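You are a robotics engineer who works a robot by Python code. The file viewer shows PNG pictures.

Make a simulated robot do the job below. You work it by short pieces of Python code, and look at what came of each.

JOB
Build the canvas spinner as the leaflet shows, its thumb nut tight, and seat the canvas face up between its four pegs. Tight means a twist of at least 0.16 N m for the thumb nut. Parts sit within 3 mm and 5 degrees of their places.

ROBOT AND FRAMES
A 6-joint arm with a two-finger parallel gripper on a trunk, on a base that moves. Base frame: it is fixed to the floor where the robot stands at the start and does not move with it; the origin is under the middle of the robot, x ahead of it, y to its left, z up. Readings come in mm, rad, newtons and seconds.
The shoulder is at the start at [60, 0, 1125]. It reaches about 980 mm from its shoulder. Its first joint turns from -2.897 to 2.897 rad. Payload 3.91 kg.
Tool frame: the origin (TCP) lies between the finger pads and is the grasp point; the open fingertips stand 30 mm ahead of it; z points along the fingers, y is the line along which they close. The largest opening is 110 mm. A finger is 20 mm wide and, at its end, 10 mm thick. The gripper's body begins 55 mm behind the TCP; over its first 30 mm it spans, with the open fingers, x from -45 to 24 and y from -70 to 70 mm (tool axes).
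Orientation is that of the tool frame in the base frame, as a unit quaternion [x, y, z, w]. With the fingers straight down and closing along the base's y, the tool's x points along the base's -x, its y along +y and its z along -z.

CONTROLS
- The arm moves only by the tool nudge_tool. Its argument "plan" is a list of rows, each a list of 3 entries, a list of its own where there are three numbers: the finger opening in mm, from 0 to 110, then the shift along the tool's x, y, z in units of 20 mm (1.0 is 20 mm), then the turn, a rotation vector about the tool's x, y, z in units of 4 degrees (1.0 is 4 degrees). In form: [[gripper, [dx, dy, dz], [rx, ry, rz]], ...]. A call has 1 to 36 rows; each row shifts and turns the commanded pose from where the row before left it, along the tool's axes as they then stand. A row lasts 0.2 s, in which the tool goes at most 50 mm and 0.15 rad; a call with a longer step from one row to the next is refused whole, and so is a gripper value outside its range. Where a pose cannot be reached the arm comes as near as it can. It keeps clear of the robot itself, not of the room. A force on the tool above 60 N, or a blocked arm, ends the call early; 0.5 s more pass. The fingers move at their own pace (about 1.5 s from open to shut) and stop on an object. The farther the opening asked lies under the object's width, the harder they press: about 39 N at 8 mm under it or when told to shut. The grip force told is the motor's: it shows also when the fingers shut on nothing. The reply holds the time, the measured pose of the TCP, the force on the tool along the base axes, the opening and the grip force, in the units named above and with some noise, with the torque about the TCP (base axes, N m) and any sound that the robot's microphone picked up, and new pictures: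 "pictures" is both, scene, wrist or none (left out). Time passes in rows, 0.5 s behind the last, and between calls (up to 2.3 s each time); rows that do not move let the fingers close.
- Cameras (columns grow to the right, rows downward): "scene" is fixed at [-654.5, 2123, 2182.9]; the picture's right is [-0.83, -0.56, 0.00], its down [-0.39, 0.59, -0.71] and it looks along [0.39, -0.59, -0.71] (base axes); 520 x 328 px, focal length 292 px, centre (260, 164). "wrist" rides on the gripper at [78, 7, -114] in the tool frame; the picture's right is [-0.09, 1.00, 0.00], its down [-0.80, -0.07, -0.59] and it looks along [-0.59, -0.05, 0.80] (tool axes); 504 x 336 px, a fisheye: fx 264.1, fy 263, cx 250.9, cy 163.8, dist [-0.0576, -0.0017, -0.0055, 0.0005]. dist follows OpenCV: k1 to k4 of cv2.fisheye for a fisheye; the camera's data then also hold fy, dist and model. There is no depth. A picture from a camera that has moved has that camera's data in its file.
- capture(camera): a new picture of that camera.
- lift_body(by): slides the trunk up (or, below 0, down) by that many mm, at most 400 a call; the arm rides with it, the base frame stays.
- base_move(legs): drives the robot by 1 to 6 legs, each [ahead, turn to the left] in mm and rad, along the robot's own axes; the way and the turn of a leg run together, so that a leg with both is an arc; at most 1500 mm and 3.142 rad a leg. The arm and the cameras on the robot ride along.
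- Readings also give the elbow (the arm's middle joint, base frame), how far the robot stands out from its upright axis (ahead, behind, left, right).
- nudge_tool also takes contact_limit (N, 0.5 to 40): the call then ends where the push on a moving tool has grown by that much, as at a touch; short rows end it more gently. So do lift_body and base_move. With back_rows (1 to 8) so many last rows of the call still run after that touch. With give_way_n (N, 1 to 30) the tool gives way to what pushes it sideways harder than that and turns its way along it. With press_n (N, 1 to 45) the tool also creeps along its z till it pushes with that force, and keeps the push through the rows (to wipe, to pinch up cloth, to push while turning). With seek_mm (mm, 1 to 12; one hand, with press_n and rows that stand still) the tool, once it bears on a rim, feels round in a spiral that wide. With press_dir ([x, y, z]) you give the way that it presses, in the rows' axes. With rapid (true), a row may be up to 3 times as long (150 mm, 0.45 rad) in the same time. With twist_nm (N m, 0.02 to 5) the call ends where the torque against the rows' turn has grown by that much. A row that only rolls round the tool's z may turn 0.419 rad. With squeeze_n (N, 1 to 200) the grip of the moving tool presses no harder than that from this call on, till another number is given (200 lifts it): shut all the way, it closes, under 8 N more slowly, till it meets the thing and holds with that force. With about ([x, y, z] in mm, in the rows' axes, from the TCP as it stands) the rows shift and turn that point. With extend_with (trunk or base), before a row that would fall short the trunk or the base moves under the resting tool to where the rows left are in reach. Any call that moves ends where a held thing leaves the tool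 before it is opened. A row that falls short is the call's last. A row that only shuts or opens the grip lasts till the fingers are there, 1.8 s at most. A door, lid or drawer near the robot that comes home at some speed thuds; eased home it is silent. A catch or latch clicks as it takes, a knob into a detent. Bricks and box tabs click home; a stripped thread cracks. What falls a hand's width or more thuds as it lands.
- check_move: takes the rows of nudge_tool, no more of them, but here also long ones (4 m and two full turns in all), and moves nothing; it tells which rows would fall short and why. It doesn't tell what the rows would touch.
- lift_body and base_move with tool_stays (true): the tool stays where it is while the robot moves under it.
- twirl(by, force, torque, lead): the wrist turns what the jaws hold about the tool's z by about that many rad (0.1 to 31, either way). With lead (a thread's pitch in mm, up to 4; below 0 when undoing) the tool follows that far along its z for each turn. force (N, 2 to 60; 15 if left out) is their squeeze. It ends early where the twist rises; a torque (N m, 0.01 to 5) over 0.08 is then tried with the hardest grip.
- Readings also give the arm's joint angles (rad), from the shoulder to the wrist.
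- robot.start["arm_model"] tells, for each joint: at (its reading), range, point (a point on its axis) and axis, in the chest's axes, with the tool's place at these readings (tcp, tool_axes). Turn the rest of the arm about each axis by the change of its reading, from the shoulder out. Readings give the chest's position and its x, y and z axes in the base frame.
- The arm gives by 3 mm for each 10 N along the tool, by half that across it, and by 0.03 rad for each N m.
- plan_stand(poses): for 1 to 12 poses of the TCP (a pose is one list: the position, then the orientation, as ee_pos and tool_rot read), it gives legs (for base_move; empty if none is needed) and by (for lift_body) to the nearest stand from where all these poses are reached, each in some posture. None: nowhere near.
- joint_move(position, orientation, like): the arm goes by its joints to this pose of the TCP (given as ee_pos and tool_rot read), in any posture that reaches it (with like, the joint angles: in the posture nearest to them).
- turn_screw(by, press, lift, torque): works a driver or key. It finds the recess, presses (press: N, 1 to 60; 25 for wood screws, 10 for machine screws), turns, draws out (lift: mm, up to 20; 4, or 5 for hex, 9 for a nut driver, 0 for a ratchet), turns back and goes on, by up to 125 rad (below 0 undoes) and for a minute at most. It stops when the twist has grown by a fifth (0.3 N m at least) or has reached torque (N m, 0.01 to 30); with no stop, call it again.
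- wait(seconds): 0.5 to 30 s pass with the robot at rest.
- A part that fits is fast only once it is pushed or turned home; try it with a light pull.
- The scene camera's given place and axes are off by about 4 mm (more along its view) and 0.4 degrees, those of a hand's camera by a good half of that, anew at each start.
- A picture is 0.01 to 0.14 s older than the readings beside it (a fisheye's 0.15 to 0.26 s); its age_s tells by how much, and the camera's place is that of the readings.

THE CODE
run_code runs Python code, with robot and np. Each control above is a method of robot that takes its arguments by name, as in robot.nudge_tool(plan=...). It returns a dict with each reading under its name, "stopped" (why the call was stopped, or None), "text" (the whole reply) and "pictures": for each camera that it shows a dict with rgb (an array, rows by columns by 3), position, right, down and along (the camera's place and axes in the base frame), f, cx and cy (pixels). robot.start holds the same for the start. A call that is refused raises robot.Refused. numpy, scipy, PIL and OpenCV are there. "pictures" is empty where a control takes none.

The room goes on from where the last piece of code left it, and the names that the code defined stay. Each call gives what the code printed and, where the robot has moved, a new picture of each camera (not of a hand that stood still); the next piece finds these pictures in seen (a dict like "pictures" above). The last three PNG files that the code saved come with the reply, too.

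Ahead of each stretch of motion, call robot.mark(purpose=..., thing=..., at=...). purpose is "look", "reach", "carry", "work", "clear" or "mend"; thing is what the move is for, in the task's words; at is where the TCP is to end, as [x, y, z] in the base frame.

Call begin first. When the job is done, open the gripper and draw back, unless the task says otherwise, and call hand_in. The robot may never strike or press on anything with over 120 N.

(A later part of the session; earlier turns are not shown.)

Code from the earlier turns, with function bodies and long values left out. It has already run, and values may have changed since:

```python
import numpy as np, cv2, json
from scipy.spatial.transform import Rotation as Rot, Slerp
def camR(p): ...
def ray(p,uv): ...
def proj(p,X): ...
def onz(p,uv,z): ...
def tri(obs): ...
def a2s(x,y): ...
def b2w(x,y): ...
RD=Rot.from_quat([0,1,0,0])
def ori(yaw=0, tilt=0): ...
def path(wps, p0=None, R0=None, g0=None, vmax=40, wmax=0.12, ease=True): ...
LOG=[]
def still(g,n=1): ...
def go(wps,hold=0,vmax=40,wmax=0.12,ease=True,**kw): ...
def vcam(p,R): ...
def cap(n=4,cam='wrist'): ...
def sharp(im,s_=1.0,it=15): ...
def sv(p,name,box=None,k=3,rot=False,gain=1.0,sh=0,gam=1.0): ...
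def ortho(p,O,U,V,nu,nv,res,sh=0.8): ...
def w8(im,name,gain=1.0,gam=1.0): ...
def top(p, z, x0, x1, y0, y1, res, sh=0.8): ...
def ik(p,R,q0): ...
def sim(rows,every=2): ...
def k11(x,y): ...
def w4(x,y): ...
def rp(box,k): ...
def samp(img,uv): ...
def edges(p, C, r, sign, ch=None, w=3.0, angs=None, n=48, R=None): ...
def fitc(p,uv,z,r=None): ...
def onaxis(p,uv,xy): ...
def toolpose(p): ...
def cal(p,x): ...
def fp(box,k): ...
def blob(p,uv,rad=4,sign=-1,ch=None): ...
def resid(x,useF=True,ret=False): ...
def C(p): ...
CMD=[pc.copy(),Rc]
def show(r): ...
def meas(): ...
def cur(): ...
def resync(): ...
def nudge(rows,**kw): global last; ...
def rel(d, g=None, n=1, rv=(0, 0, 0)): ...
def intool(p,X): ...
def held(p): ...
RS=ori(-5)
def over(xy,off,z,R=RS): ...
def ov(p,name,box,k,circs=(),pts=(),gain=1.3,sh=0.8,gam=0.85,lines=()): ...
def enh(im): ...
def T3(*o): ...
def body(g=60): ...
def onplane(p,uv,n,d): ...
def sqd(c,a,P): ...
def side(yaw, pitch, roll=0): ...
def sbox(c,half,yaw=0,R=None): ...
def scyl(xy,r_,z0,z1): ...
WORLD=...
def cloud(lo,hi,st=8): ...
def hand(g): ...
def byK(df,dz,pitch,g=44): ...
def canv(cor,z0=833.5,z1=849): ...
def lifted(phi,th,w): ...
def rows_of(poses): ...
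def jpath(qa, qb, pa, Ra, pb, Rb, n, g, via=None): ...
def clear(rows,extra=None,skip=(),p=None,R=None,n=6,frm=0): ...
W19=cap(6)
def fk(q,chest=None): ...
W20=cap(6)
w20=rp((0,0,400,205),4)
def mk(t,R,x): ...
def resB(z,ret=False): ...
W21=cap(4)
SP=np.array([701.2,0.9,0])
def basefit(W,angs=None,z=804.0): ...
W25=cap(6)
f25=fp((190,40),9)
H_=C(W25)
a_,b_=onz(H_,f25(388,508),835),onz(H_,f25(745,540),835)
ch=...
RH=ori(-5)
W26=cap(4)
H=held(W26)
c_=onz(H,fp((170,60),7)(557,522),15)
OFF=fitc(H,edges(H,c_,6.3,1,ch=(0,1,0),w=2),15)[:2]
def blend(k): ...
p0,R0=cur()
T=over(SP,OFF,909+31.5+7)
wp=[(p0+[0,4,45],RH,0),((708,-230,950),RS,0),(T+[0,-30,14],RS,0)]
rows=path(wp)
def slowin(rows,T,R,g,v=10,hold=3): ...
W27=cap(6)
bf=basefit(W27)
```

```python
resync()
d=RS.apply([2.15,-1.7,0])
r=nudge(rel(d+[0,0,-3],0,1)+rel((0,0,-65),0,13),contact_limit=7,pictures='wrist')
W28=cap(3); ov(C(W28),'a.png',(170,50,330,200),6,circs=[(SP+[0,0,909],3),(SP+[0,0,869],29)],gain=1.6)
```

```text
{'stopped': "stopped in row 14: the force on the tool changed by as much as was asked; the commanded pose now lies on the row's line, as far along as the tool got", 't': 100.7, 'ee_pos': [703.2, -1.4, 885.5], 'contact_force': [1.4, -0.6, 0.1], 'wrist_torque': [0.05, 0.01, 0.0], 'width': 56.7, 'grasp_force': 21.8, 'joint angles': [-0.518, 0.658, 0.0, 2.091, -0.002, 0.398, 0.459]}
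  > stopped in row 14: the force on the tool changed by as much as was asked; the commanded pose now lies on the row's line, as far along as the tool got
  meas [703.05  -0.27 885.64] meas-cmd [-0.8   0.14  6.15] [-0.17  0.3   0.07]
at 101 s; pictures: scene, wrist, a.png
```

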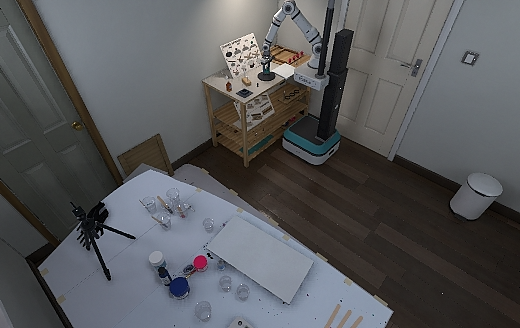

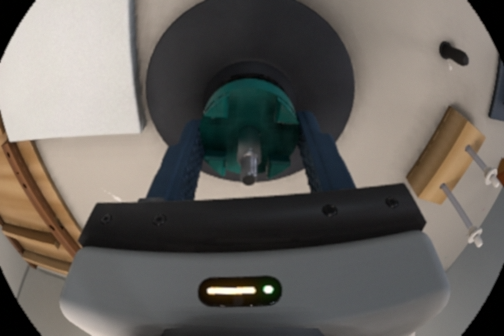

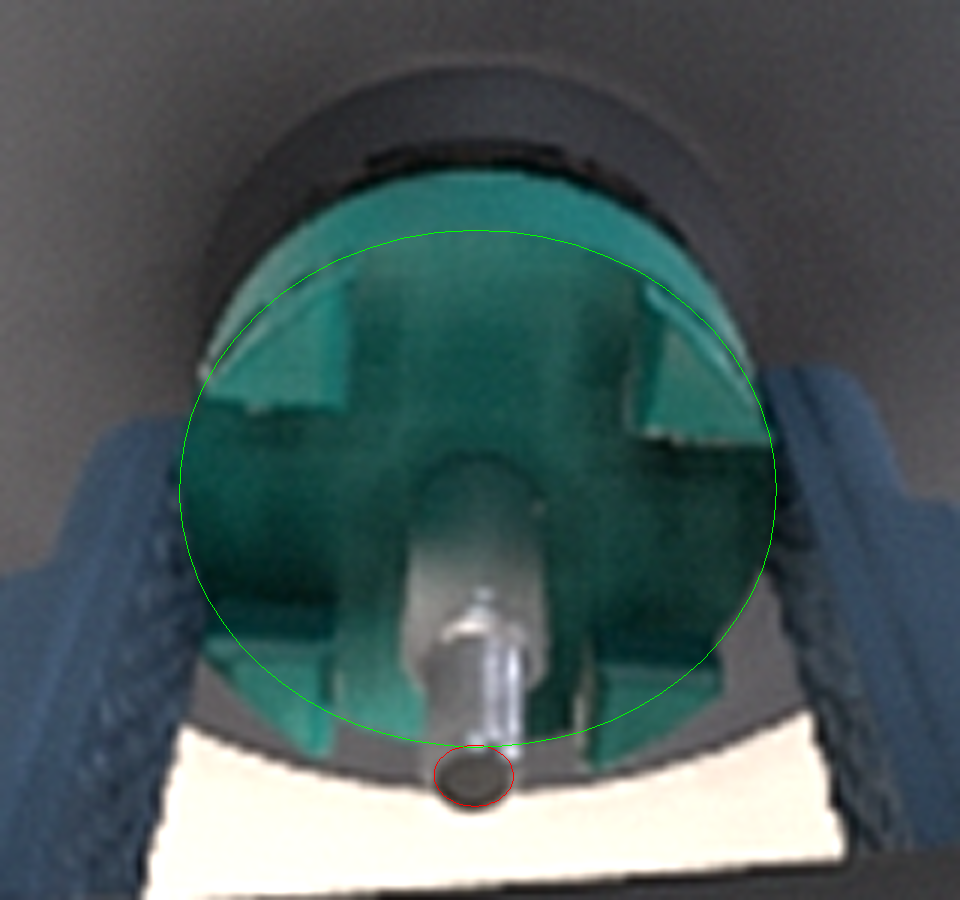

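```python
for r_ in LOG:
    x_,y_,h_=r_['robot x, y, heading']; q=Rot.from_euler('z',-h_).apply(np.array(r_['ee_pos'])-[x_,y_,0])
    if r_['stands out'][3]>265: print(r_['t'],q.round(0),r_['width'],r_['stands out'],'ahead',round(r_['stands out'][0]-q[0]),'right',round(r_['stands out'][3]+q[1]),np.round(r_['joint angles'],2))
H_=C(W20)
print('bar2 inner',onz(H_,blob(W20,w20(1122,174),5.5),825.8),'notch corners',[onz(H_,w20(*u),825.8).round(1).tolist() for u in [(1178,463),(1250,445),(1203,582),(1285,560)]])
print('table edge',[onz(H_,w20(*u),800.7).round(0).tolist() for u in [(1195,30),(1290,210),(1370,420),(1430,720)]])
sv(W21,'a.png',box=(0,0,130,230),k=5,rot=True,gain=1.5,sh=0.8)
```

```text
8.7 [ 524. -280.  891.] 100.2 [561.0, 260.0, 263.0, 343.0] ahead 37 right 63 [ 0.56  0.73  0.    1.91  0.13  0.34 -0.36]
10.4 [ 579. -293.  849.] 71.6 [638.0, 260.0, 263.0, 350.0] ahead 59 right 57 [ 0.51  0.94  0.    1.57  0.    0.63 -0.2 ]
14.8 [ 581. -296.  842.] 52.0 [641.0, 260.0, 263.0, 352.0] ahead 60 right 56 [ 0.51  0.96  0.    1.55  0.    0.63 -0.2 ]
29.4 [ 795. -265.  875.] 100.0 [863.0, 260.0, 263.0, 312.0] ahead 68 right 47 [ 0.15  1.23  0.    1.16 -1.57  0.82  2.23]
31.2 [ 809. -278.  876.] 100.0 [874.0, 260.0, 263.0, 308.0] ahead 65 right 30 [ 0.13  1.46  0.    0.65 -1.23  1.15  2.  ]
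35.6 [ 756. -495.  869.] 43.7 [800.0, 260.0, 263.0, 529.0] ahead 44 right 34 [ 0.72  1.31  0.    0.93  1.48  0.48 -0.28]
37.6 [ 782. -500.  856.] 43.7 [827.0, 260.0, 263.0, 535.0] ahead 45 right 35 [ 0.72  1.44  0.    0.78  1.76  0.55 -0.52]
39.6 [ 788. -499.  894.] 19.3 [825.0, 260.0, 263.0, 536.0] ahead 37 right 37 [ 0.72  1.4   0.    0.84  1.98  0.64 -0.71]
41.4 [ 787. -499.  891.] 13.2 [824.0, 260.0, 263.0, 536.0] ahead 37 right 37 [ 0.72  1.4   0.    0.84  1.98  0.64 -0.7 ]
45.9 [ 474. -199.  860.] 13.2 [507.0, 260.0, 263.0, 303.0] ahead 33 right 104 [ 0.62  1.22  0.    2.37  2.71  1.89 -1.78]
48.7 [ 475. -199.  832.] 13.2 [507.0, 260.0, 263.0, 308.0] ahead 32 right 109 [ 0.62  1.3   0.    2.31  2.7   1.92 -1.8 ]
50.6 [ 472. -197.  823.] 40.5 [507.0, 260.0, 263.0, 307.0] ahead 35 right 110 [ 0.61  1.34  0.    2.28  2.71  1.96 -1.8 ]
55.1 [ 670. -346.  980.] 66.5 [715.0, 260.0, 263.0, 399.0] ahead 45 right 53 [ 0.52  0.93  0.    1.15  0.04  0.98 -0.43]
75.1 [ 704. -209.  884.] 64.3 [758.0, 260.0, 263.0, 266.0] ahead 54 right 57 [ 0.31  1.04  0.    1.21 -0.    0.88 -0.35]
bar2 inner [ 909.55 -588.26  825.8 ] notch corners [[842.6, -569.0, 825.8], [840.0, -588.4, 825.8], [817.7, -564.7, 825.8], [813.6, -586.2, 825.8]]
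table edge [[967.0, -666.0, 801.0], [900.0, -660.0, 801.0], [836.0, -652.0, 801.0], [751.0, -639.0, 801.0]]
at 101 s; pictures: a.png
```

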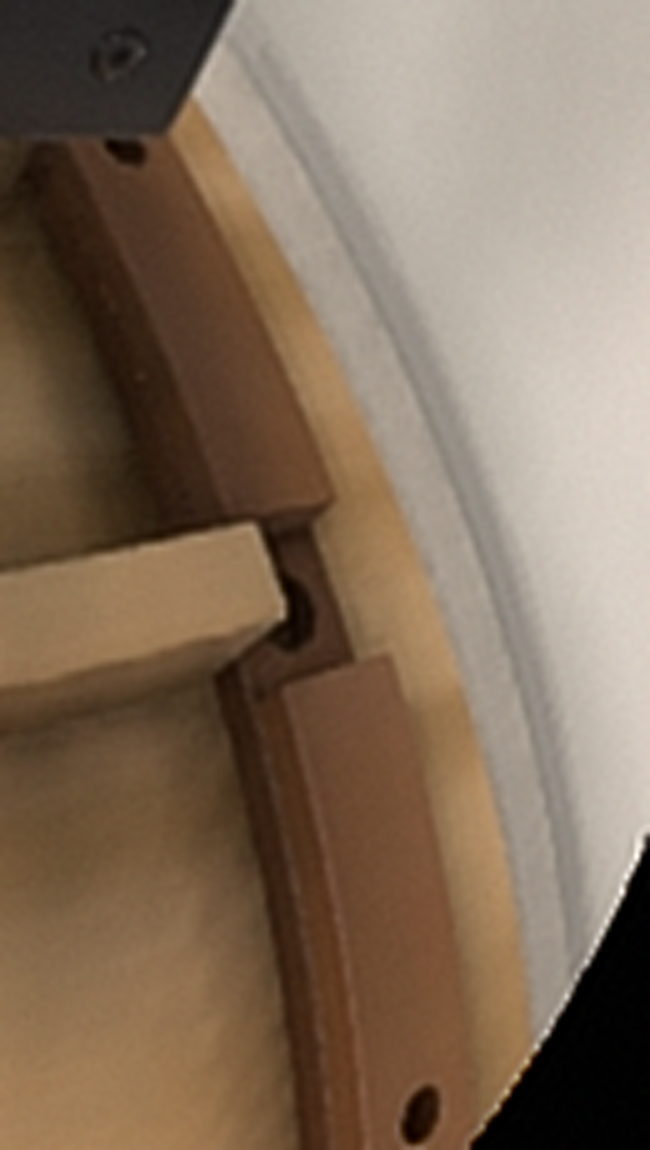

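```python
WORLD['wallR']=sbox((836,-652-50.5,1200),(900,50,1200),-7.7); del WORLD['hub']; WORLD['hubS']=scyl(SP,29,854,879)
WORLD['bar2']=sbox((828.5,-577.3,817.7),(151,11.5,8),-7.7); WORLD['rail1']=sbox((843,-450,823),(7,110,13),-6.5); WORLD['rail2']=sbox((931,-460,823),(7,110,13),-6.5)
p0,R0=cur(); R2=ori(-7.7); G2=np.array([870.1,-582.9,0])
wpa=[(p0+[0,0,35],RS,72),(p0+[3,-14,72],RS,72),((790,-300,950),R2,56),(G2+[-5,25,905],R2,42)]
rows=slowin(still(72,1)+path(wpa,g0=72),G2+[0,0,880],R2,42,v=14,hold=2); clear(rows,frm=1)
robot.mark(purpose='reach',thing='lower bar (notch up)',at=[870,-583,845])
r=nudge(rows,squeeze_n=200,pictures='wrist')
W29=cap(6)
def barl(c,yaw,z,L=151,w=11.5):
    R=Rot.from_euler('z',yaw,degrees=True); return [np.array([c[0],c[1],z])+R.apply(v) for v in [(L,w,0),(L,-w,0),(-L,-w,0),(-L,w,0),(L,w,0)]]
ov(C(W29),'a.png',(160,0,340,205),6,lines=[barl((828.5,-577.3),-7.7,825.8)],circs=[((828.5,-577.3,817.8),6.3),((909.55,-588.26,825.8),4.2)],gain=1.8)
```

```text
clear: [(('finger', 'hubS'), (6.0, 1)), (('finger', 'spindle'), (14.0, 3)), (('body', 'wallR'), (16.1, 24)), (('wrist', 'wallR'), (23.1, 24)), (('finger', 'boss'), (24.4, 1)), (('finger', 'bar2'), (26.1, 24))]
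{'stopped': None, 't': 106.3, 'ee_pos': [866.6, -585.5, 880.8], 'contact_force': [0.0, 1.1, 0.1], 'wrist_torque': [0.06, -0.03, 0.02], 'width': 42.3, 'grasp_force': 0.1, 'joint angles': [0.476, 1.176, 0.0, 0.937, -0.002, 1.026, -0.489]}
  > mean force: [-0.2, -0.39, 0.29]
  meas [ 866.97 -585.04  880.87] meas-cmd [-3.13 -2.14  0.87] [-0.14 -0.14  0.03]
at 106 s; pictures: scene, wrist, a.png
```

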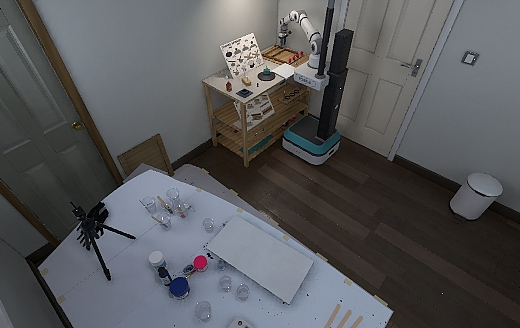

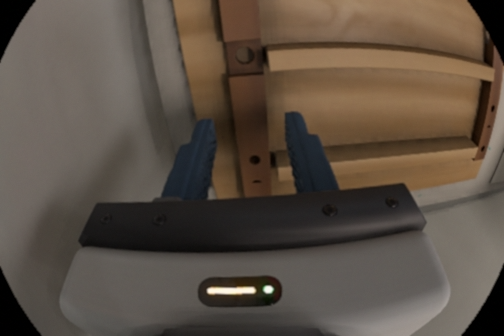

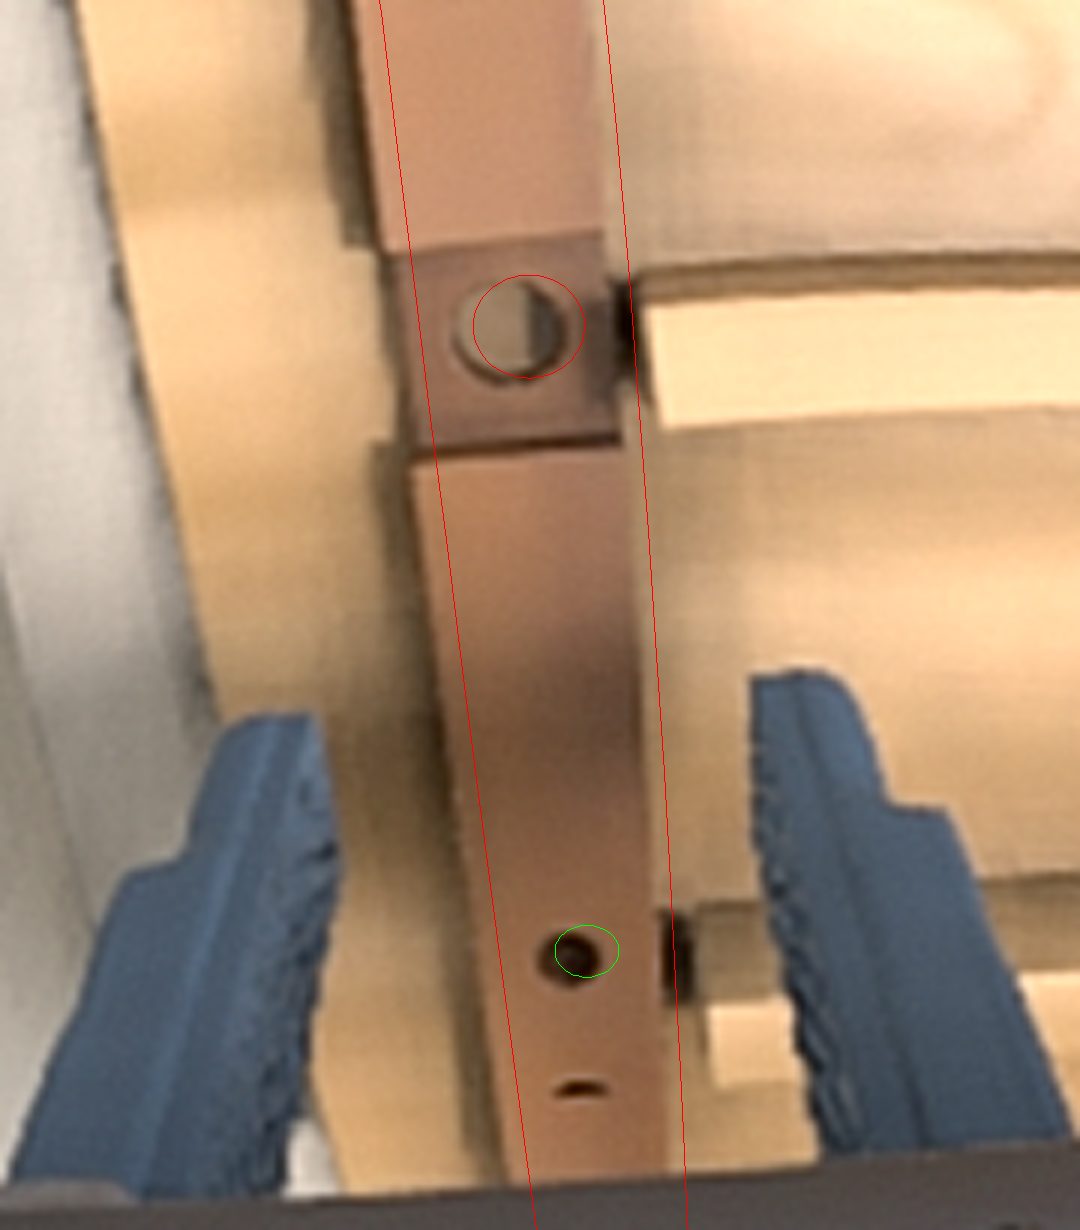

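```python
f29=fp((160,0),6); H_=C(W29)
cc_=fitc(H_,edges(H_,onz(H_,f29(510,332),817.8),6.6,1,w=1.5,angs=list(range(-90,100,10))),817.8); hi=onz(H_,blob(W29,f29(571,956),7),825.8); print(cc_,hi,onz(H_,f29(580,1089),825.8))
E=[onz(H_,f29(*u),825.8) for u in [(383,250),(603,229),(413,465),(625,447),(503,1180),(667,1165)]]; print(np.array(E))
A=top(C(W25),825.8,670,750,-335,-295,0.1,sh=0.6); B=top(C(W26),825.8,670,750,-335,-295,0.1,sh=0.6); D=top(H_,825.8,890,970,-615,-575,0.1,sh=0.6);F=top(C(W19),825.8,670,750,-335,-295,0.1,sh=0.6)
w8(np.hstack([A,B,F,D]),'a.png',1.8,0.8)
```

```text
[ 828.79 -579.7     6.63    0.07] [ 910.27 -590.46  825.8 ] [ 932.69 -594.11  825.8 ]
[[ 814.42 -589.87  825.8 ]
 [ 817.56 -566.53  825.8 ]
 [ 839.84 -593.05  825.8 ]
 [ 843.07 -569.56  825.8 ]
 [ 947.57 -608.96  825.8 ]
 [ 949.99 -584.7   825.8 ]]
at 106 s; pictures: a.png
```

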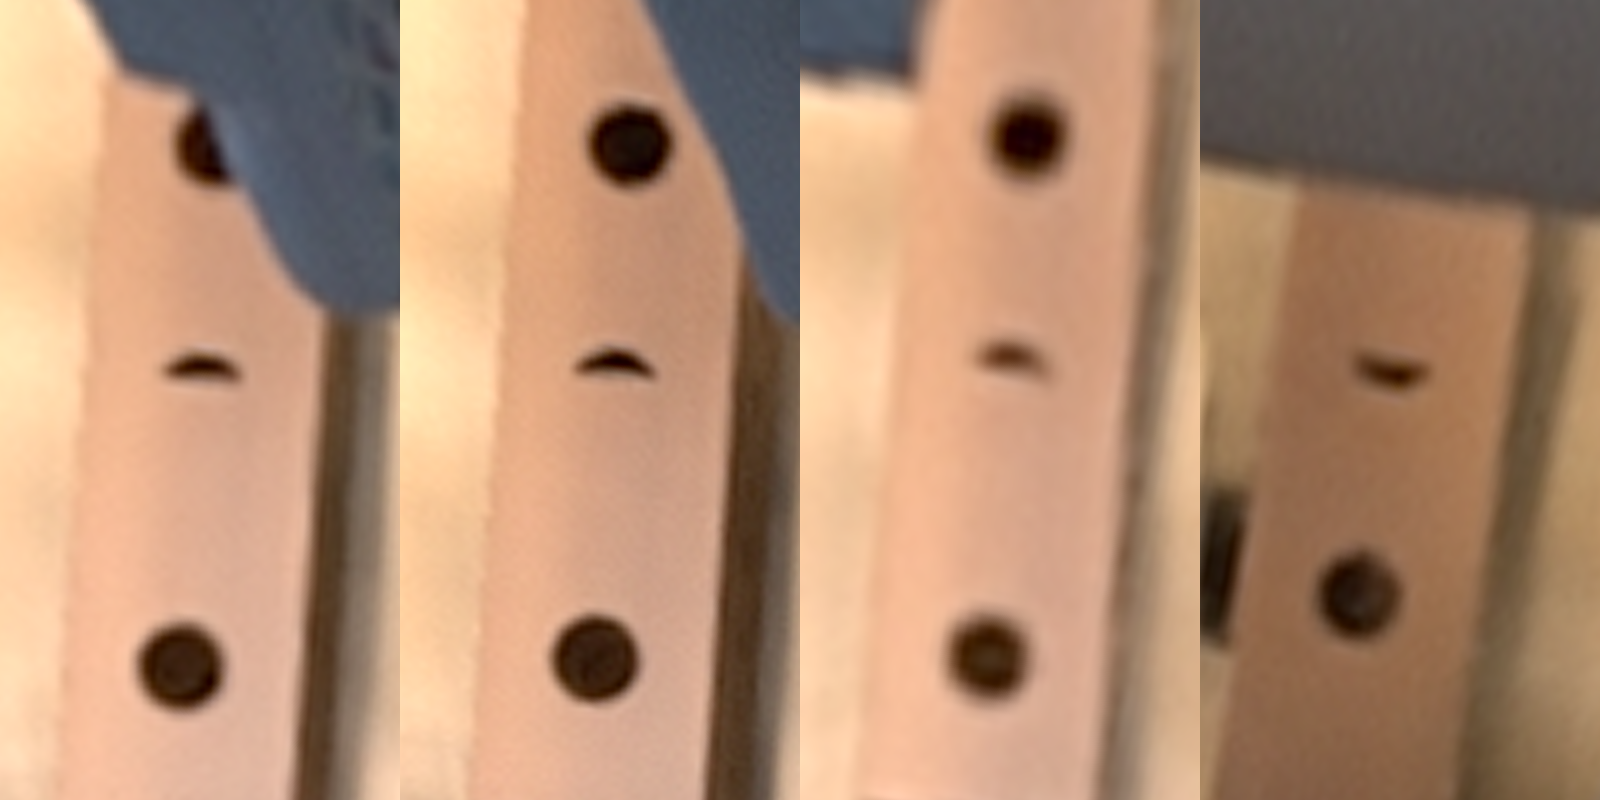

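```python
def aim(W,X,k=1.0):
    # commanded position that brings the TCP to X as measured in picture W
    return cur()[0]+(np.array(X,float)-toolpose(W)[0])*k
resync(); R2=ori(-7.8)
T=aim(W29,(870.0,-585.3,845.0)); print(T)
r=nudge(path([(T+[0,0,18],R2,40),(T,R2,36)],vmax=16)+still(0,1),squeeze_n=35,pictures='wrist')
W30=cap(4); sv(W30,'a.png',box=(170,0,330,205),k=6,gain=1.6,sh=0.8)
```

```text
[ 869.63 -585.76  844.93]
{'stopped': None, 't': 108.5, 'ee_pos': [872.7, -584.8, 846.2], 'contact_force': [0.2, -0.3, 1.3], 'wrist_torque': [0.02, -0.11, 0.02], 'width': 23.2, 'grasp_force': 34.2, 'joint angles': [0.473, 1.251, 0.0, 0.878, 0.0, 1.014, -0.48]}
  meas [ 871.88 -584.5   846.35] meas-cmd [2.25 1.26 1.42] [ 0.1   0.08 -0.26]
at 109 s; pictures: scene, wrist, a.png
```

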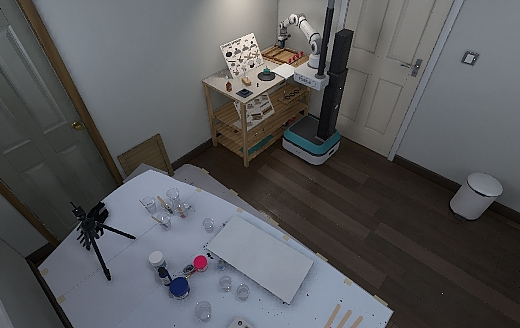

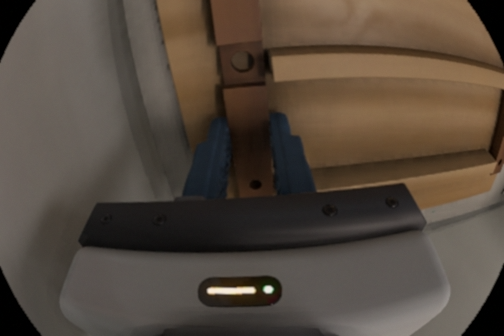

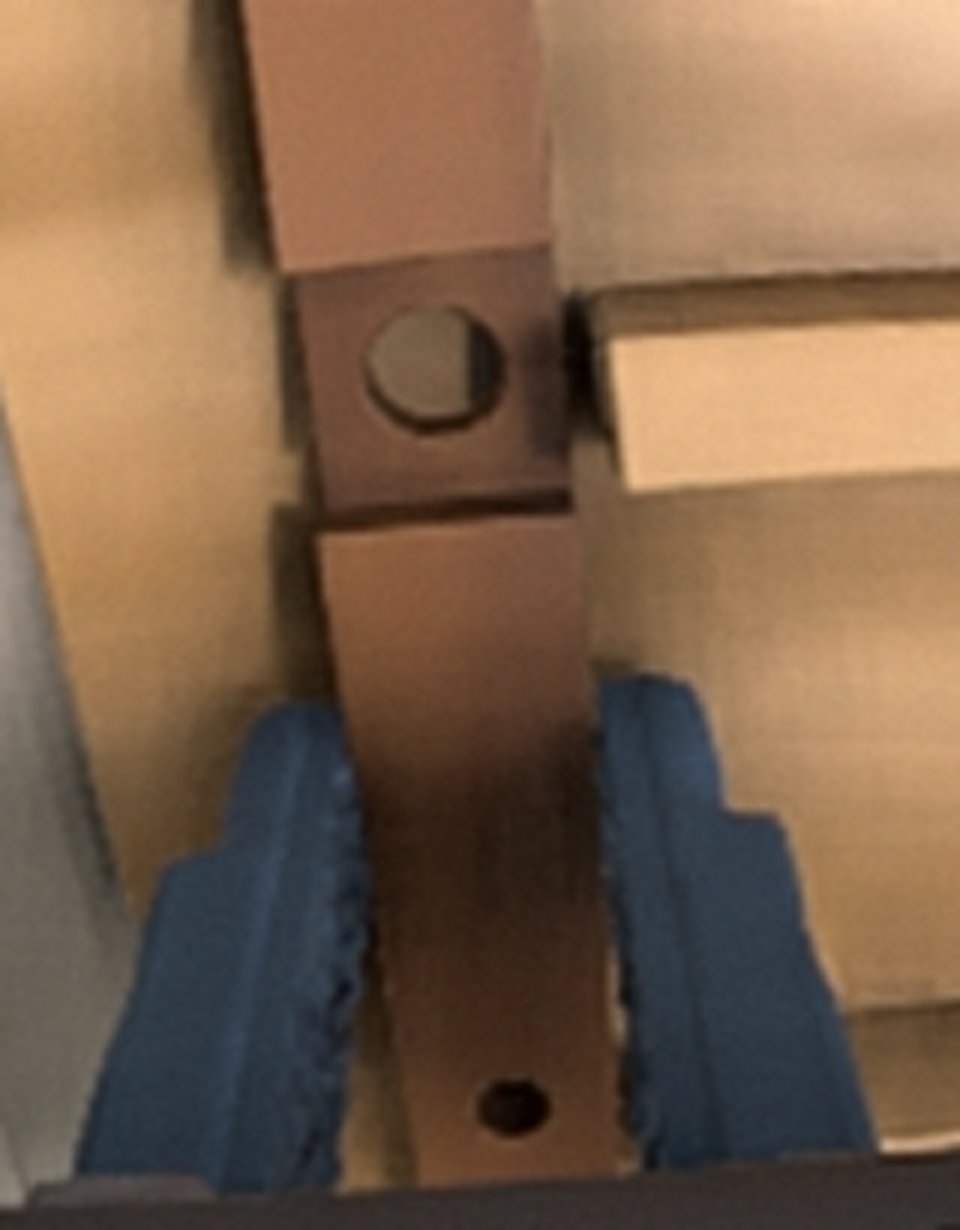

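```python
H=held(W30); f30=fp((170,0),6)
OFF=fitc(H,edges(H,onz(H,f30(437,371),28.5),6.6,1,w=1.5,angs=list(range(80,280,10))),28.5); hi=onz(H,blob(W30,f30(513,1107),8),20.5); print(OFF,hi,np.degrees(np.arctan2(OFF[1]-hi[1],OFF[0]-hi[0])))
BAR=cloud((OFF[0]-151,-12,20.5),(OFF[0]+151,12,36.5),8)
blend(0.7); p0,R0=cur(); PSI=-15; Rp=ori(PSI); T=over(SP,OFF,953,Rp)
wp=[(p0+[0,0,30],R2,0),(p0+[-25,30,90],R2,0),((765,-340,958),ori(-11),0),(T+[0,-32,14],Rp,0)]
rows=slowin(path(wp),T,Rp,0,v=11); clear(rows,extra=BAR,frm=1,skip=('bar2',),n=8)
robot.mark(purpose='carry',thing='lower bar (notch up)',at=[float(T[0]),float(T[1]),906.5])
r=nudge(rows,pictures='wrist')
W31=cap(6)
ov(C(W31),'a.png',(180,0,310,130),8,circs=[(SP+[0,0,909],3),(SP+[0,0,870],29)],gain=2.0,gam=0.75)
```

```text
[42.91 -0.26  6.54  0.09] [-39.21   0.49  20.5 ] -0.5253548044410452
clear: [(('held', 'rail1'), (7.3, 1)), (('held', 'spindle'), (8.5, 21)), (('held', 'rail2'), (9.3, 1)), (('body', 'wallR'), (14.8, 1)), (('wrist', 'wallR'), (21.9, 1)), (('finger', 'rail1'), (27.3, 1)), (('held', 'board'), (28.2, 1)), (('finger', 'rail2'), (29.8, 1))]
{'stopped': None, 't': 113.6, 'ee_pos': [741.2, -8.3, 953.5], 'contact_force': [-0.2, -0.2, 0.1], 'wrist_torque': [0.01, -0.03, 0.02], 'width': 23.2, 'grasp_force': 33.7, 'joint angles': [-0.469, 0.562, 0.0, 1.979, 0.009, 0.602, 0.572]}
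  > mean force: [-0.08, 0.03, -0.45]
  meas [741.65  -8.65 953.86] meas-cmd [-1.06  1.3   0.86] [0.13 0.23 0.31]
at 114 s; pictures: scene, wrist, a.png
```

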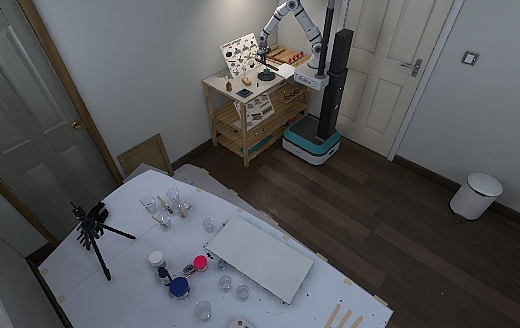

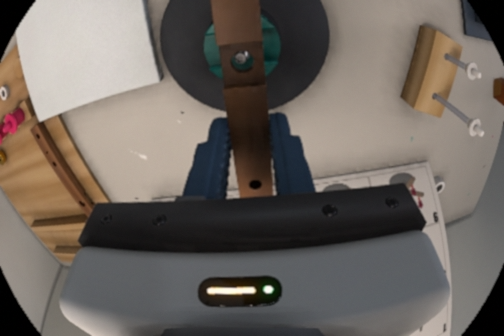

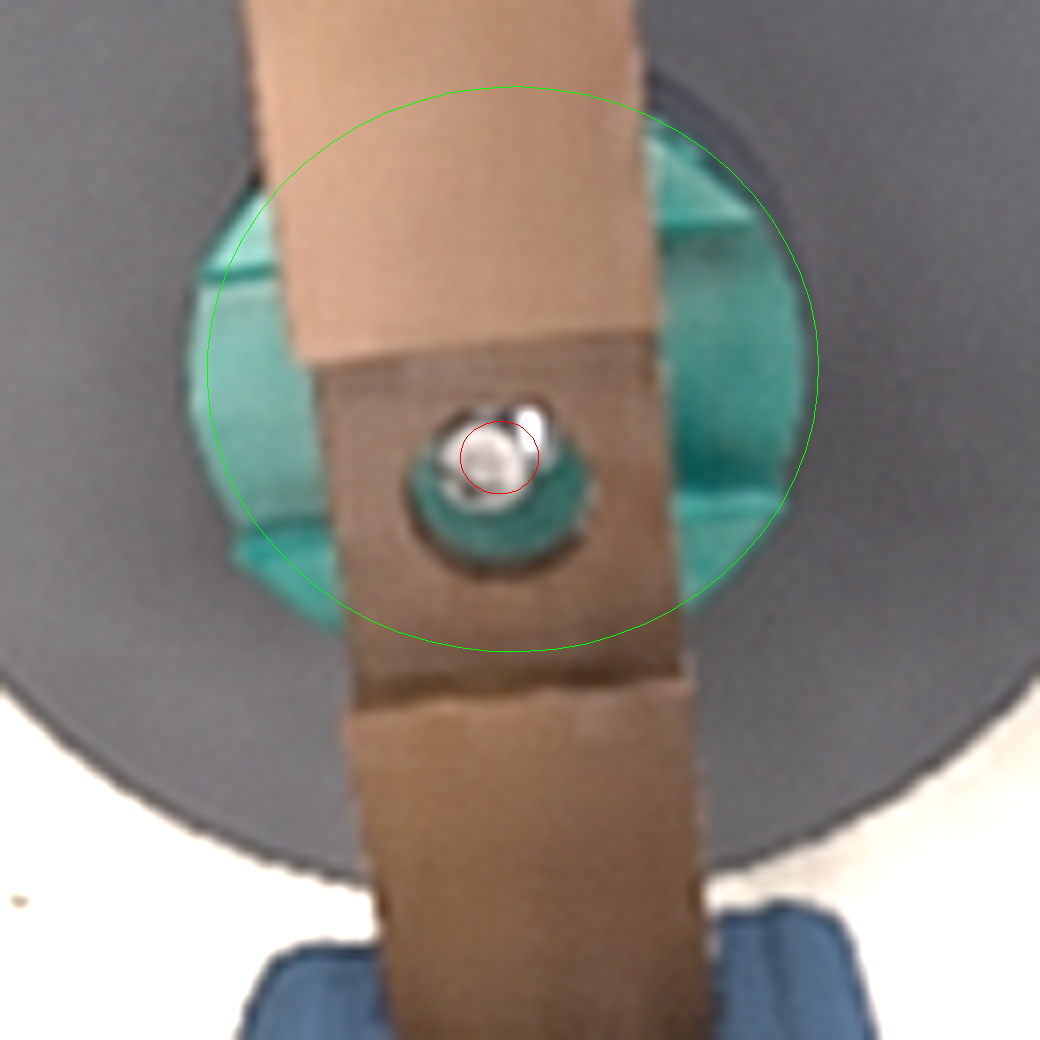

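```python
f31=fp((180,0),8); H_=C(W31); H=held(W31)
tip=onz(H_,f31(485,462),909); tt=intool(W31,tip); print(tip,tt)
o2=fitc(H,edges(H,onz(H,f31(502,490),28.5),6.6,1,ch=(1,-.3,0),w=1.5,angs=list(range(80,280,10))),28.5); print(o2, onz(H,f31(502,490),28.5))
a_,b_=onz(H_,f31(200,272),879),onz(H_,f31(755,218),879); s1=np.degrees(np.arctan2(*(b_-a_)[1::-1]))-90
a_,b_=onz(H_,f31(232,548),879),onz(H_,f31(785,508),879); s2=np.degrees(np.arctan2(*(b_-a_)[1::-1]))-90
yaw_now=toolpose(W31)[1].as_euler('ZYX',degrees=True)[0]; print(s1,s2,np.degrees((toolpose(W31)[1]*RD.inv()).as_rotvec()))
resync()
e=np.array([tt[0]-OFF[0],tt[1]-OFF[1],0]); print(e)
d=Rp.apply(e)
r=nudge(rel(d+[0,0,-4],0,1)+rel((0,0,-48),0,10),contact_limit=5,pictures='wrist')
W32=cap(3); ov(C(W32),'a.png',(170,0,320,140),7,circs=[(SP+[0,0,909],3),(SP+[0,0,870],29)],gain=1.8)
```

```text
[701.19  -0.25 909.  ] [41.58 -2.02 45.41]
[42.64 -0.43  6.26  0.16] [43.19 -0.04 28.5 ]
-14.846973192103874 -15.929978833130917 [  0.19   0.26 -14.67]
[-1.33 -1.76  0.  ]
{'stopped': "stopped in row 11: the force on the tool changed by as much as was asked; the commanded pose now lies on the row's line, as far along as the tool got", 't': 116.5, 'ee_pos': [741.7, -11.8, 905.4], 'contact_force': [0.1, 0.0, 1.1], 'wrist_torque': [-0.03, 0.03, 0.03], 'width': 23.2, 'grasp_force': 33.2, 'joint angles': [-0.464, 0.66, 0.0, 1.983, 0.01, 0.503, 0.564]}
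  > stopped in row 11: the force on the tool changed by as much as was asked; the commanded pose now lies on the row's line, as far along as the tool got
  meas [741.96 -11.66 905.68] meas-cmd [-0.53 -0.97  3.82] [ 0.07  0.07 -0.01]
at 116 s; pictures: scene, wrist, a.png
```

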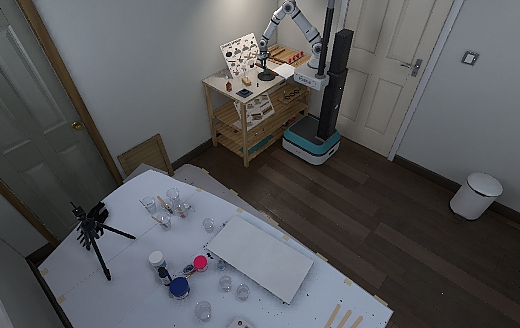

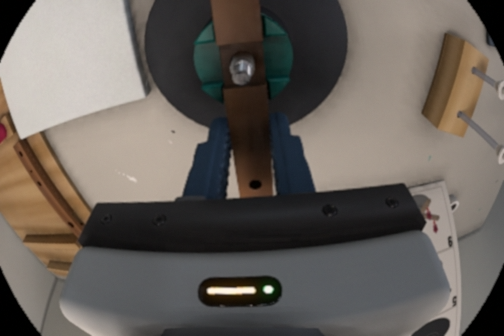

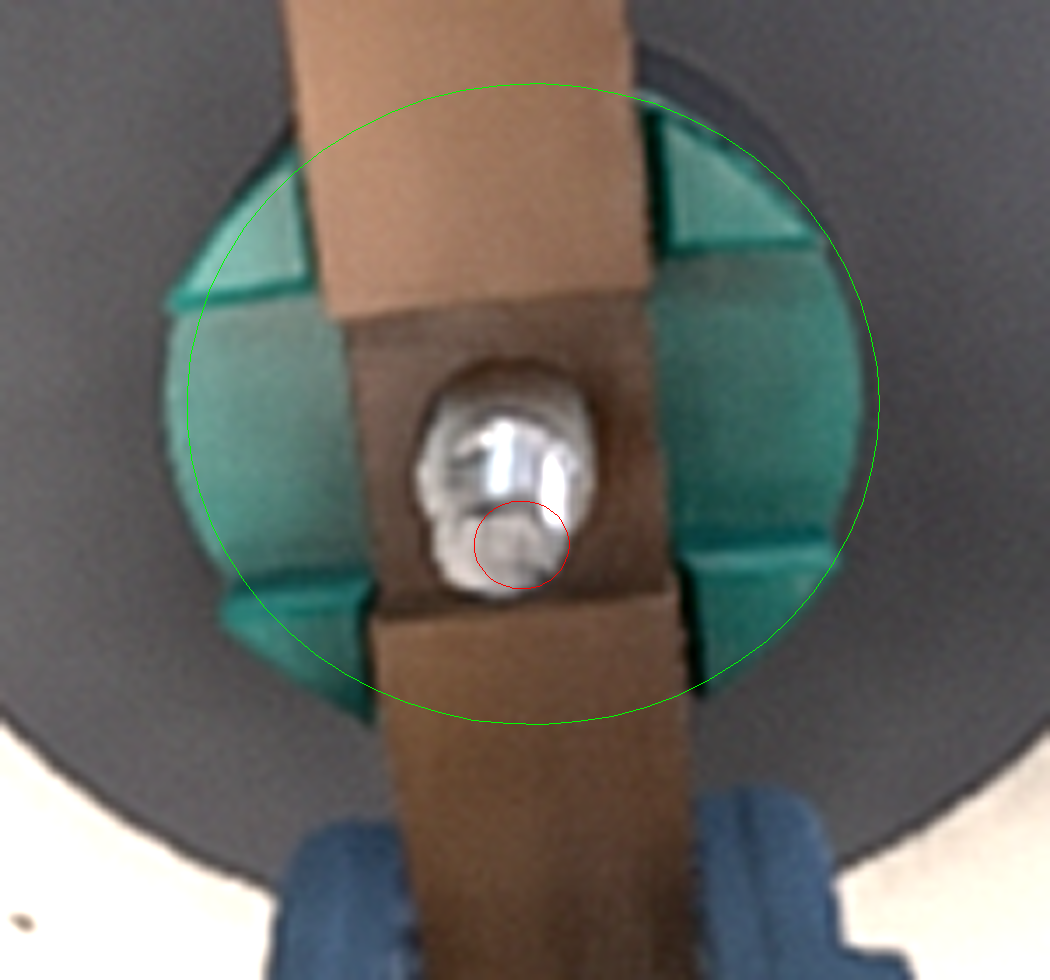

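```python
SP=np.array([700.9,-0.1,0]); del WORLD['bar2']; WORLD['barL']=sbox((SP[0],SP[1],877),(151,12,8),-15.2)
WORLD['rail1']=sbox((843,-450,823),(7,110,13),-6.5); WORLD['bar1']=sbox((817,-322.9,817.7),(151,12,8),-4)
p0,R0=cur(); R1_=ori(-4); G1=np.array([817,-322.9,0])+R1_.apply([-64,0,0])
wpa=[(p0+[0,0,28],Rp,40),(p0+[6,-25,55],Rp,40),((800,-230,945),ori(-8),40),(G1+[-12,5,900],R1_,40)]
rows=slowin(still(40,1)+path(wpa,g0=40),G1+[0,0,880],R1_,40,v=14,hold=2); clear(rows,frm=1)
robot.mark(purpose='reach',thing='upper bar (notch down)',at=[float(G1[0]),float(G1[1]),845])
r=nudge(rows,squeeze_n=200,pictures='wrist')
W33=cap(6)
ov(C(W33),'a.png',(160,0,340,205),6,lines=[barl((817,-322.9),-4,825.8,w=12)],circs=[((817,-322.9,825.8),6.5),((898.5,-328.5,825.8),4.2)],gain=1.6)
```

```text
clear: [(('finger', 'barL'), (7.6, 1)), (('finger', 'hubS'), (9.2, 1)), (('finger', 'rail1'), (15.9, 14)), (('finger', 'bar1'), (25.6, 16)), (('finger', 'spindle'), (31.3, 1)), (('finger', 'board'), (40.4, 16))]
{'stopped': None, 't': 120.2, 'ee_pos': [880.7, -326.8, 880.9], 'contact_force': [-0.2, -0.2, 0.7], 'wrist_torque': [-0.01, 0.01, 0.01], 'width': 40.6, 'grasp_force': 0.0, 'joint angles': [0.117, 0.929, 0.0, 1.477, -0.003, 0.733, -0.185]}
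  > mean force: [0.99, -0.37, -0.15]
  meas [ 880.67 -326.03  881.08] meas-cmd [-0.17  1.34  1.08] [-0.17 -0.3  -0.49]
at 120 s; pictures: scene, wrist, a.png
```

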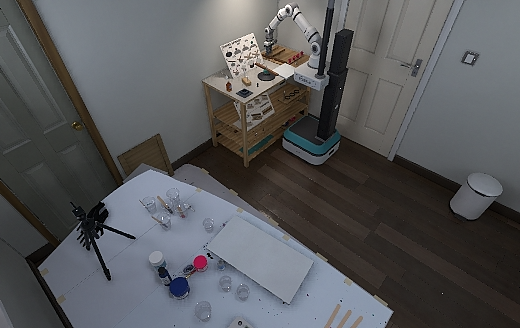

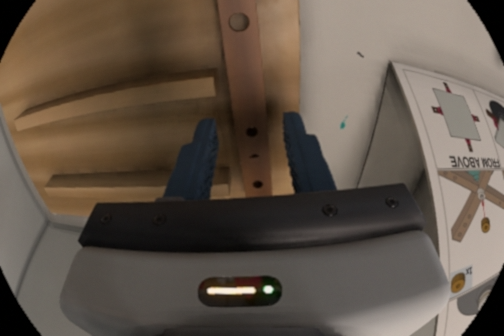

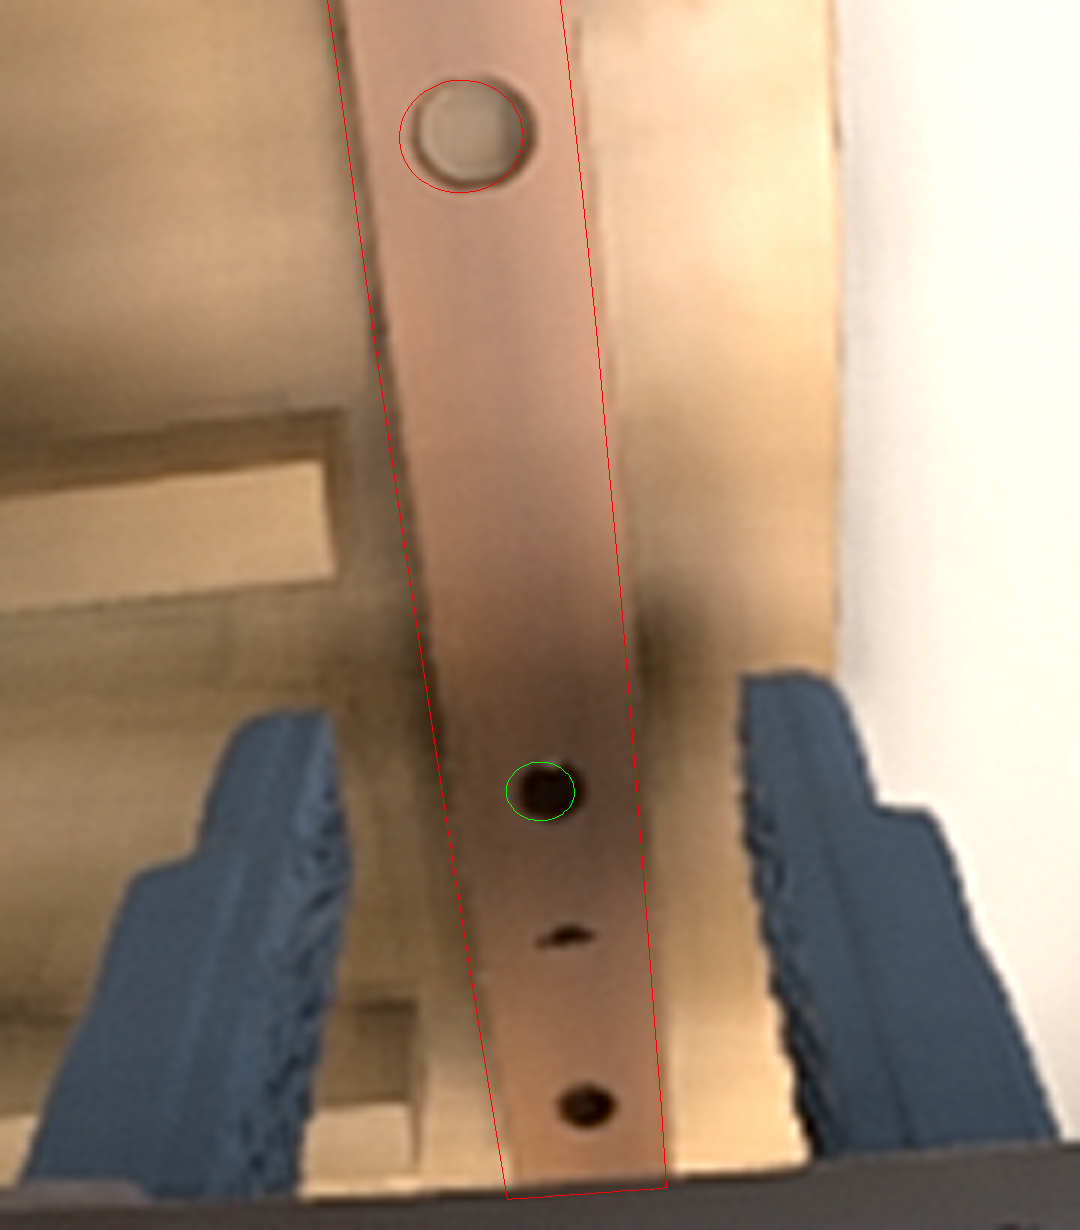

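```python
H_=C(W33); c1=onz(H_,f29(474,133),825.8); c2=onz(H_,blob(W33,f29(587,1106),7),825.8); ya=np.degrees(np.arctan2(*(c2-c1)[1::-1])); print(c1,c2,ya,onz(H_,f29(335,578),836))
resync(); R1_=ori(ya)
T=aim(W33,np.r_[(c1+R1_.apply([-63,0,0]))[:2],844.5]); print(T)
r=nudge(path([(T+[0,0,18],R1_,40),(T,R1_,36)],vmax=16)+still(0,1),squeeze_n=35,pictures='wrist')
W34=cap(4); sv(W34,'a.png',box=(170,0,330,205),k=5,gain=1.6,sh=0.8)
```

```text
[ 816.93 -321.46  825.8 ] [ 950.5  -330.59  825.8 ] -3.9103575664260792 [ 862.17 -344.82  836.  ]
[ 879.81 -326.53  844.32]
{'stopped': None, 't': 122.7, 'ee_pos': [880.3, -327.9, 845.0], 'contact_force': [0.2, 0.6, 0.3], 'wrist_torque': [-0.01, -0.1, 0.0], 'width': 23.6, 'grasp_force': 32.7, 'joint angles': [0.12, 0.993, 0.0, 1.457, 0.003, 0.693, -0.204]}
  meas [ 880.37 -327.25  845.57] meas-cmd [ 0.56 -0.72  1.25] [0.09 0.07 0.21]
at 123 s; pictures: scene, wrist, a.png
```

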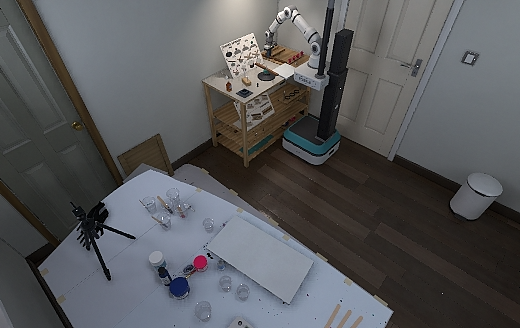

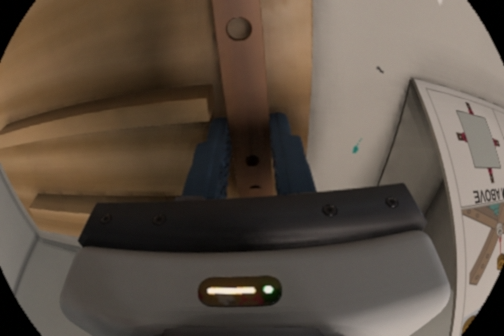

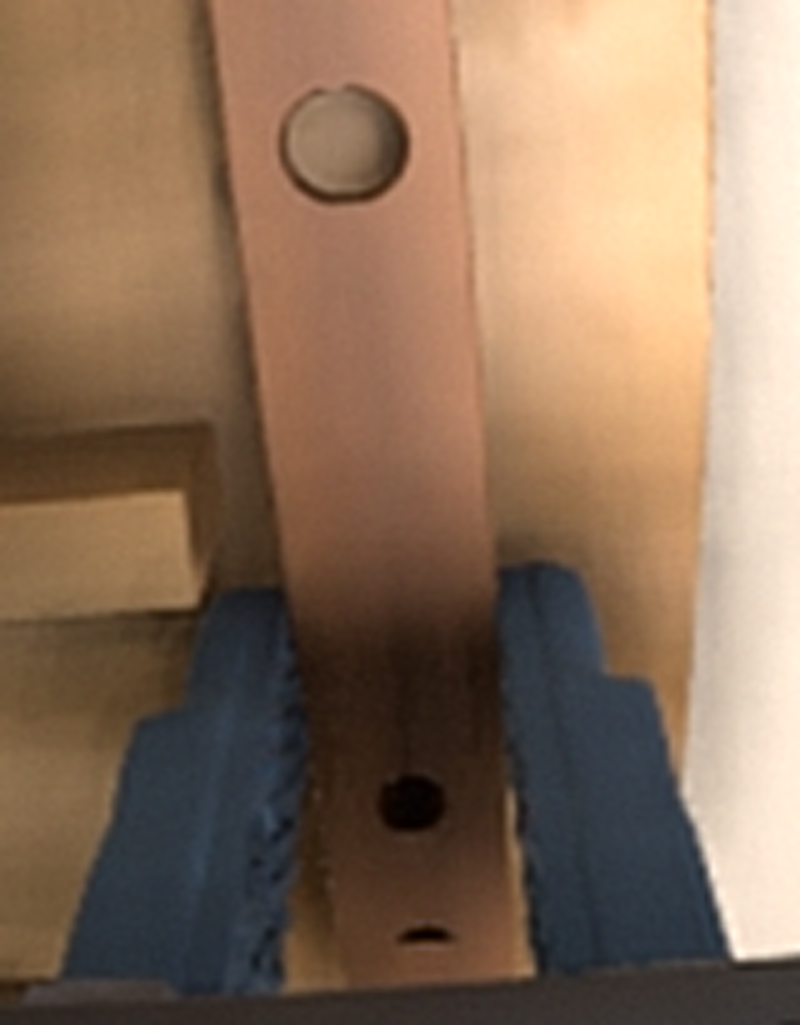

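```python
H=held(W34); f34=fp((170,0),5)
OFF=fitc(H,edges(H,onz(H,f34(344,144),19.7),6.5,1,w=1.0,angs=list(range(60,300,10))),19.7); hi=onz(H,blob(W34,f34(412,802),9),19.7); da=np.degrees(np.arctan2(OFF[1]-hi[1],OFF[0]-hi[0])); print(OFF,hi,da)
BAR=cloud((OFF[0]-151,-12,19.7),(OFF[0]+151,12,35.7),8)
blend(0.7); p0,R0=cur(); Rp=ori(74.8+da); T=over(SP,OFF,952,Rp)
wp=[(p0+[-1,1,32],R1_,0),(p0+[-45,18,95],ori(4),0),((760,-130,966),ori(45),0),(T+[2,-28,12],ori(72),0)]
rows=slowin(path(wp),T,Rp,0,v=11); clear(rows,extra=BAR,frm=1,skip=('bar1',),n=8)
robot.mark(purpose='carry',thing='upper bar (notch down)',at=[float(T[0]),float(T[1]),905])
r=nudge(rows,pictures='wrist')
W35=cap(6)
ov(C(W35),'a.png',(60,0,440,110),4,circs=[(SP+[0,0,909],3),(SP+[0,0,870],29)],lines=[barl(SP,-15.2,885,w=12)],gain=1.5,gam=0.8)
ov(C(W35),'b.png',(200,0,280,70),12,circs=[(SP+[0,0,909],3)],gain=1.5,gam=0.8)
```

```text
[63.22  0.16  6.63  0.07] [-18.59  -0.17  19.7 ] 0.23026371272912166
clear: [(('held', 'rail1'), (4.2, 1)), (('held', 'spindle'), (8.3, 20)), (('held', 'rail2'), (9.0, 1)), (('finger', 'rail1'), (9.2, 1)), (('held', 'peg1'), (10.0, 2)), (('held', 'rack'), (16.8, 1)), (('held', 'canvas'), (19.4, 1)), (('finger', 'spindle'), (26.8, 13))]
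{'stopped': None, 't': 127.0, 'ee_pos': [714.7, 59.5, 949.8], 'contact_force': [0.9, 0.8, -0.5], 'wrist_torque': [0.06, -0.03, 0.02], 'width': 23.6, 'grasp_force': 32.5, 'joint angles': [-0.623, 0.572, 0.0, 1.976, 0.0, 0.592, -0.831]}
  > mean force: [0.26, -0.23, -0.4]
  meas [716.31  59.17 949.84] meas-cmd [-1.08 -1.76 -2.16] [-0.02 -0.06 -0.15]
at 127 s; pictures: scene, wrist, a.png, b.png
```

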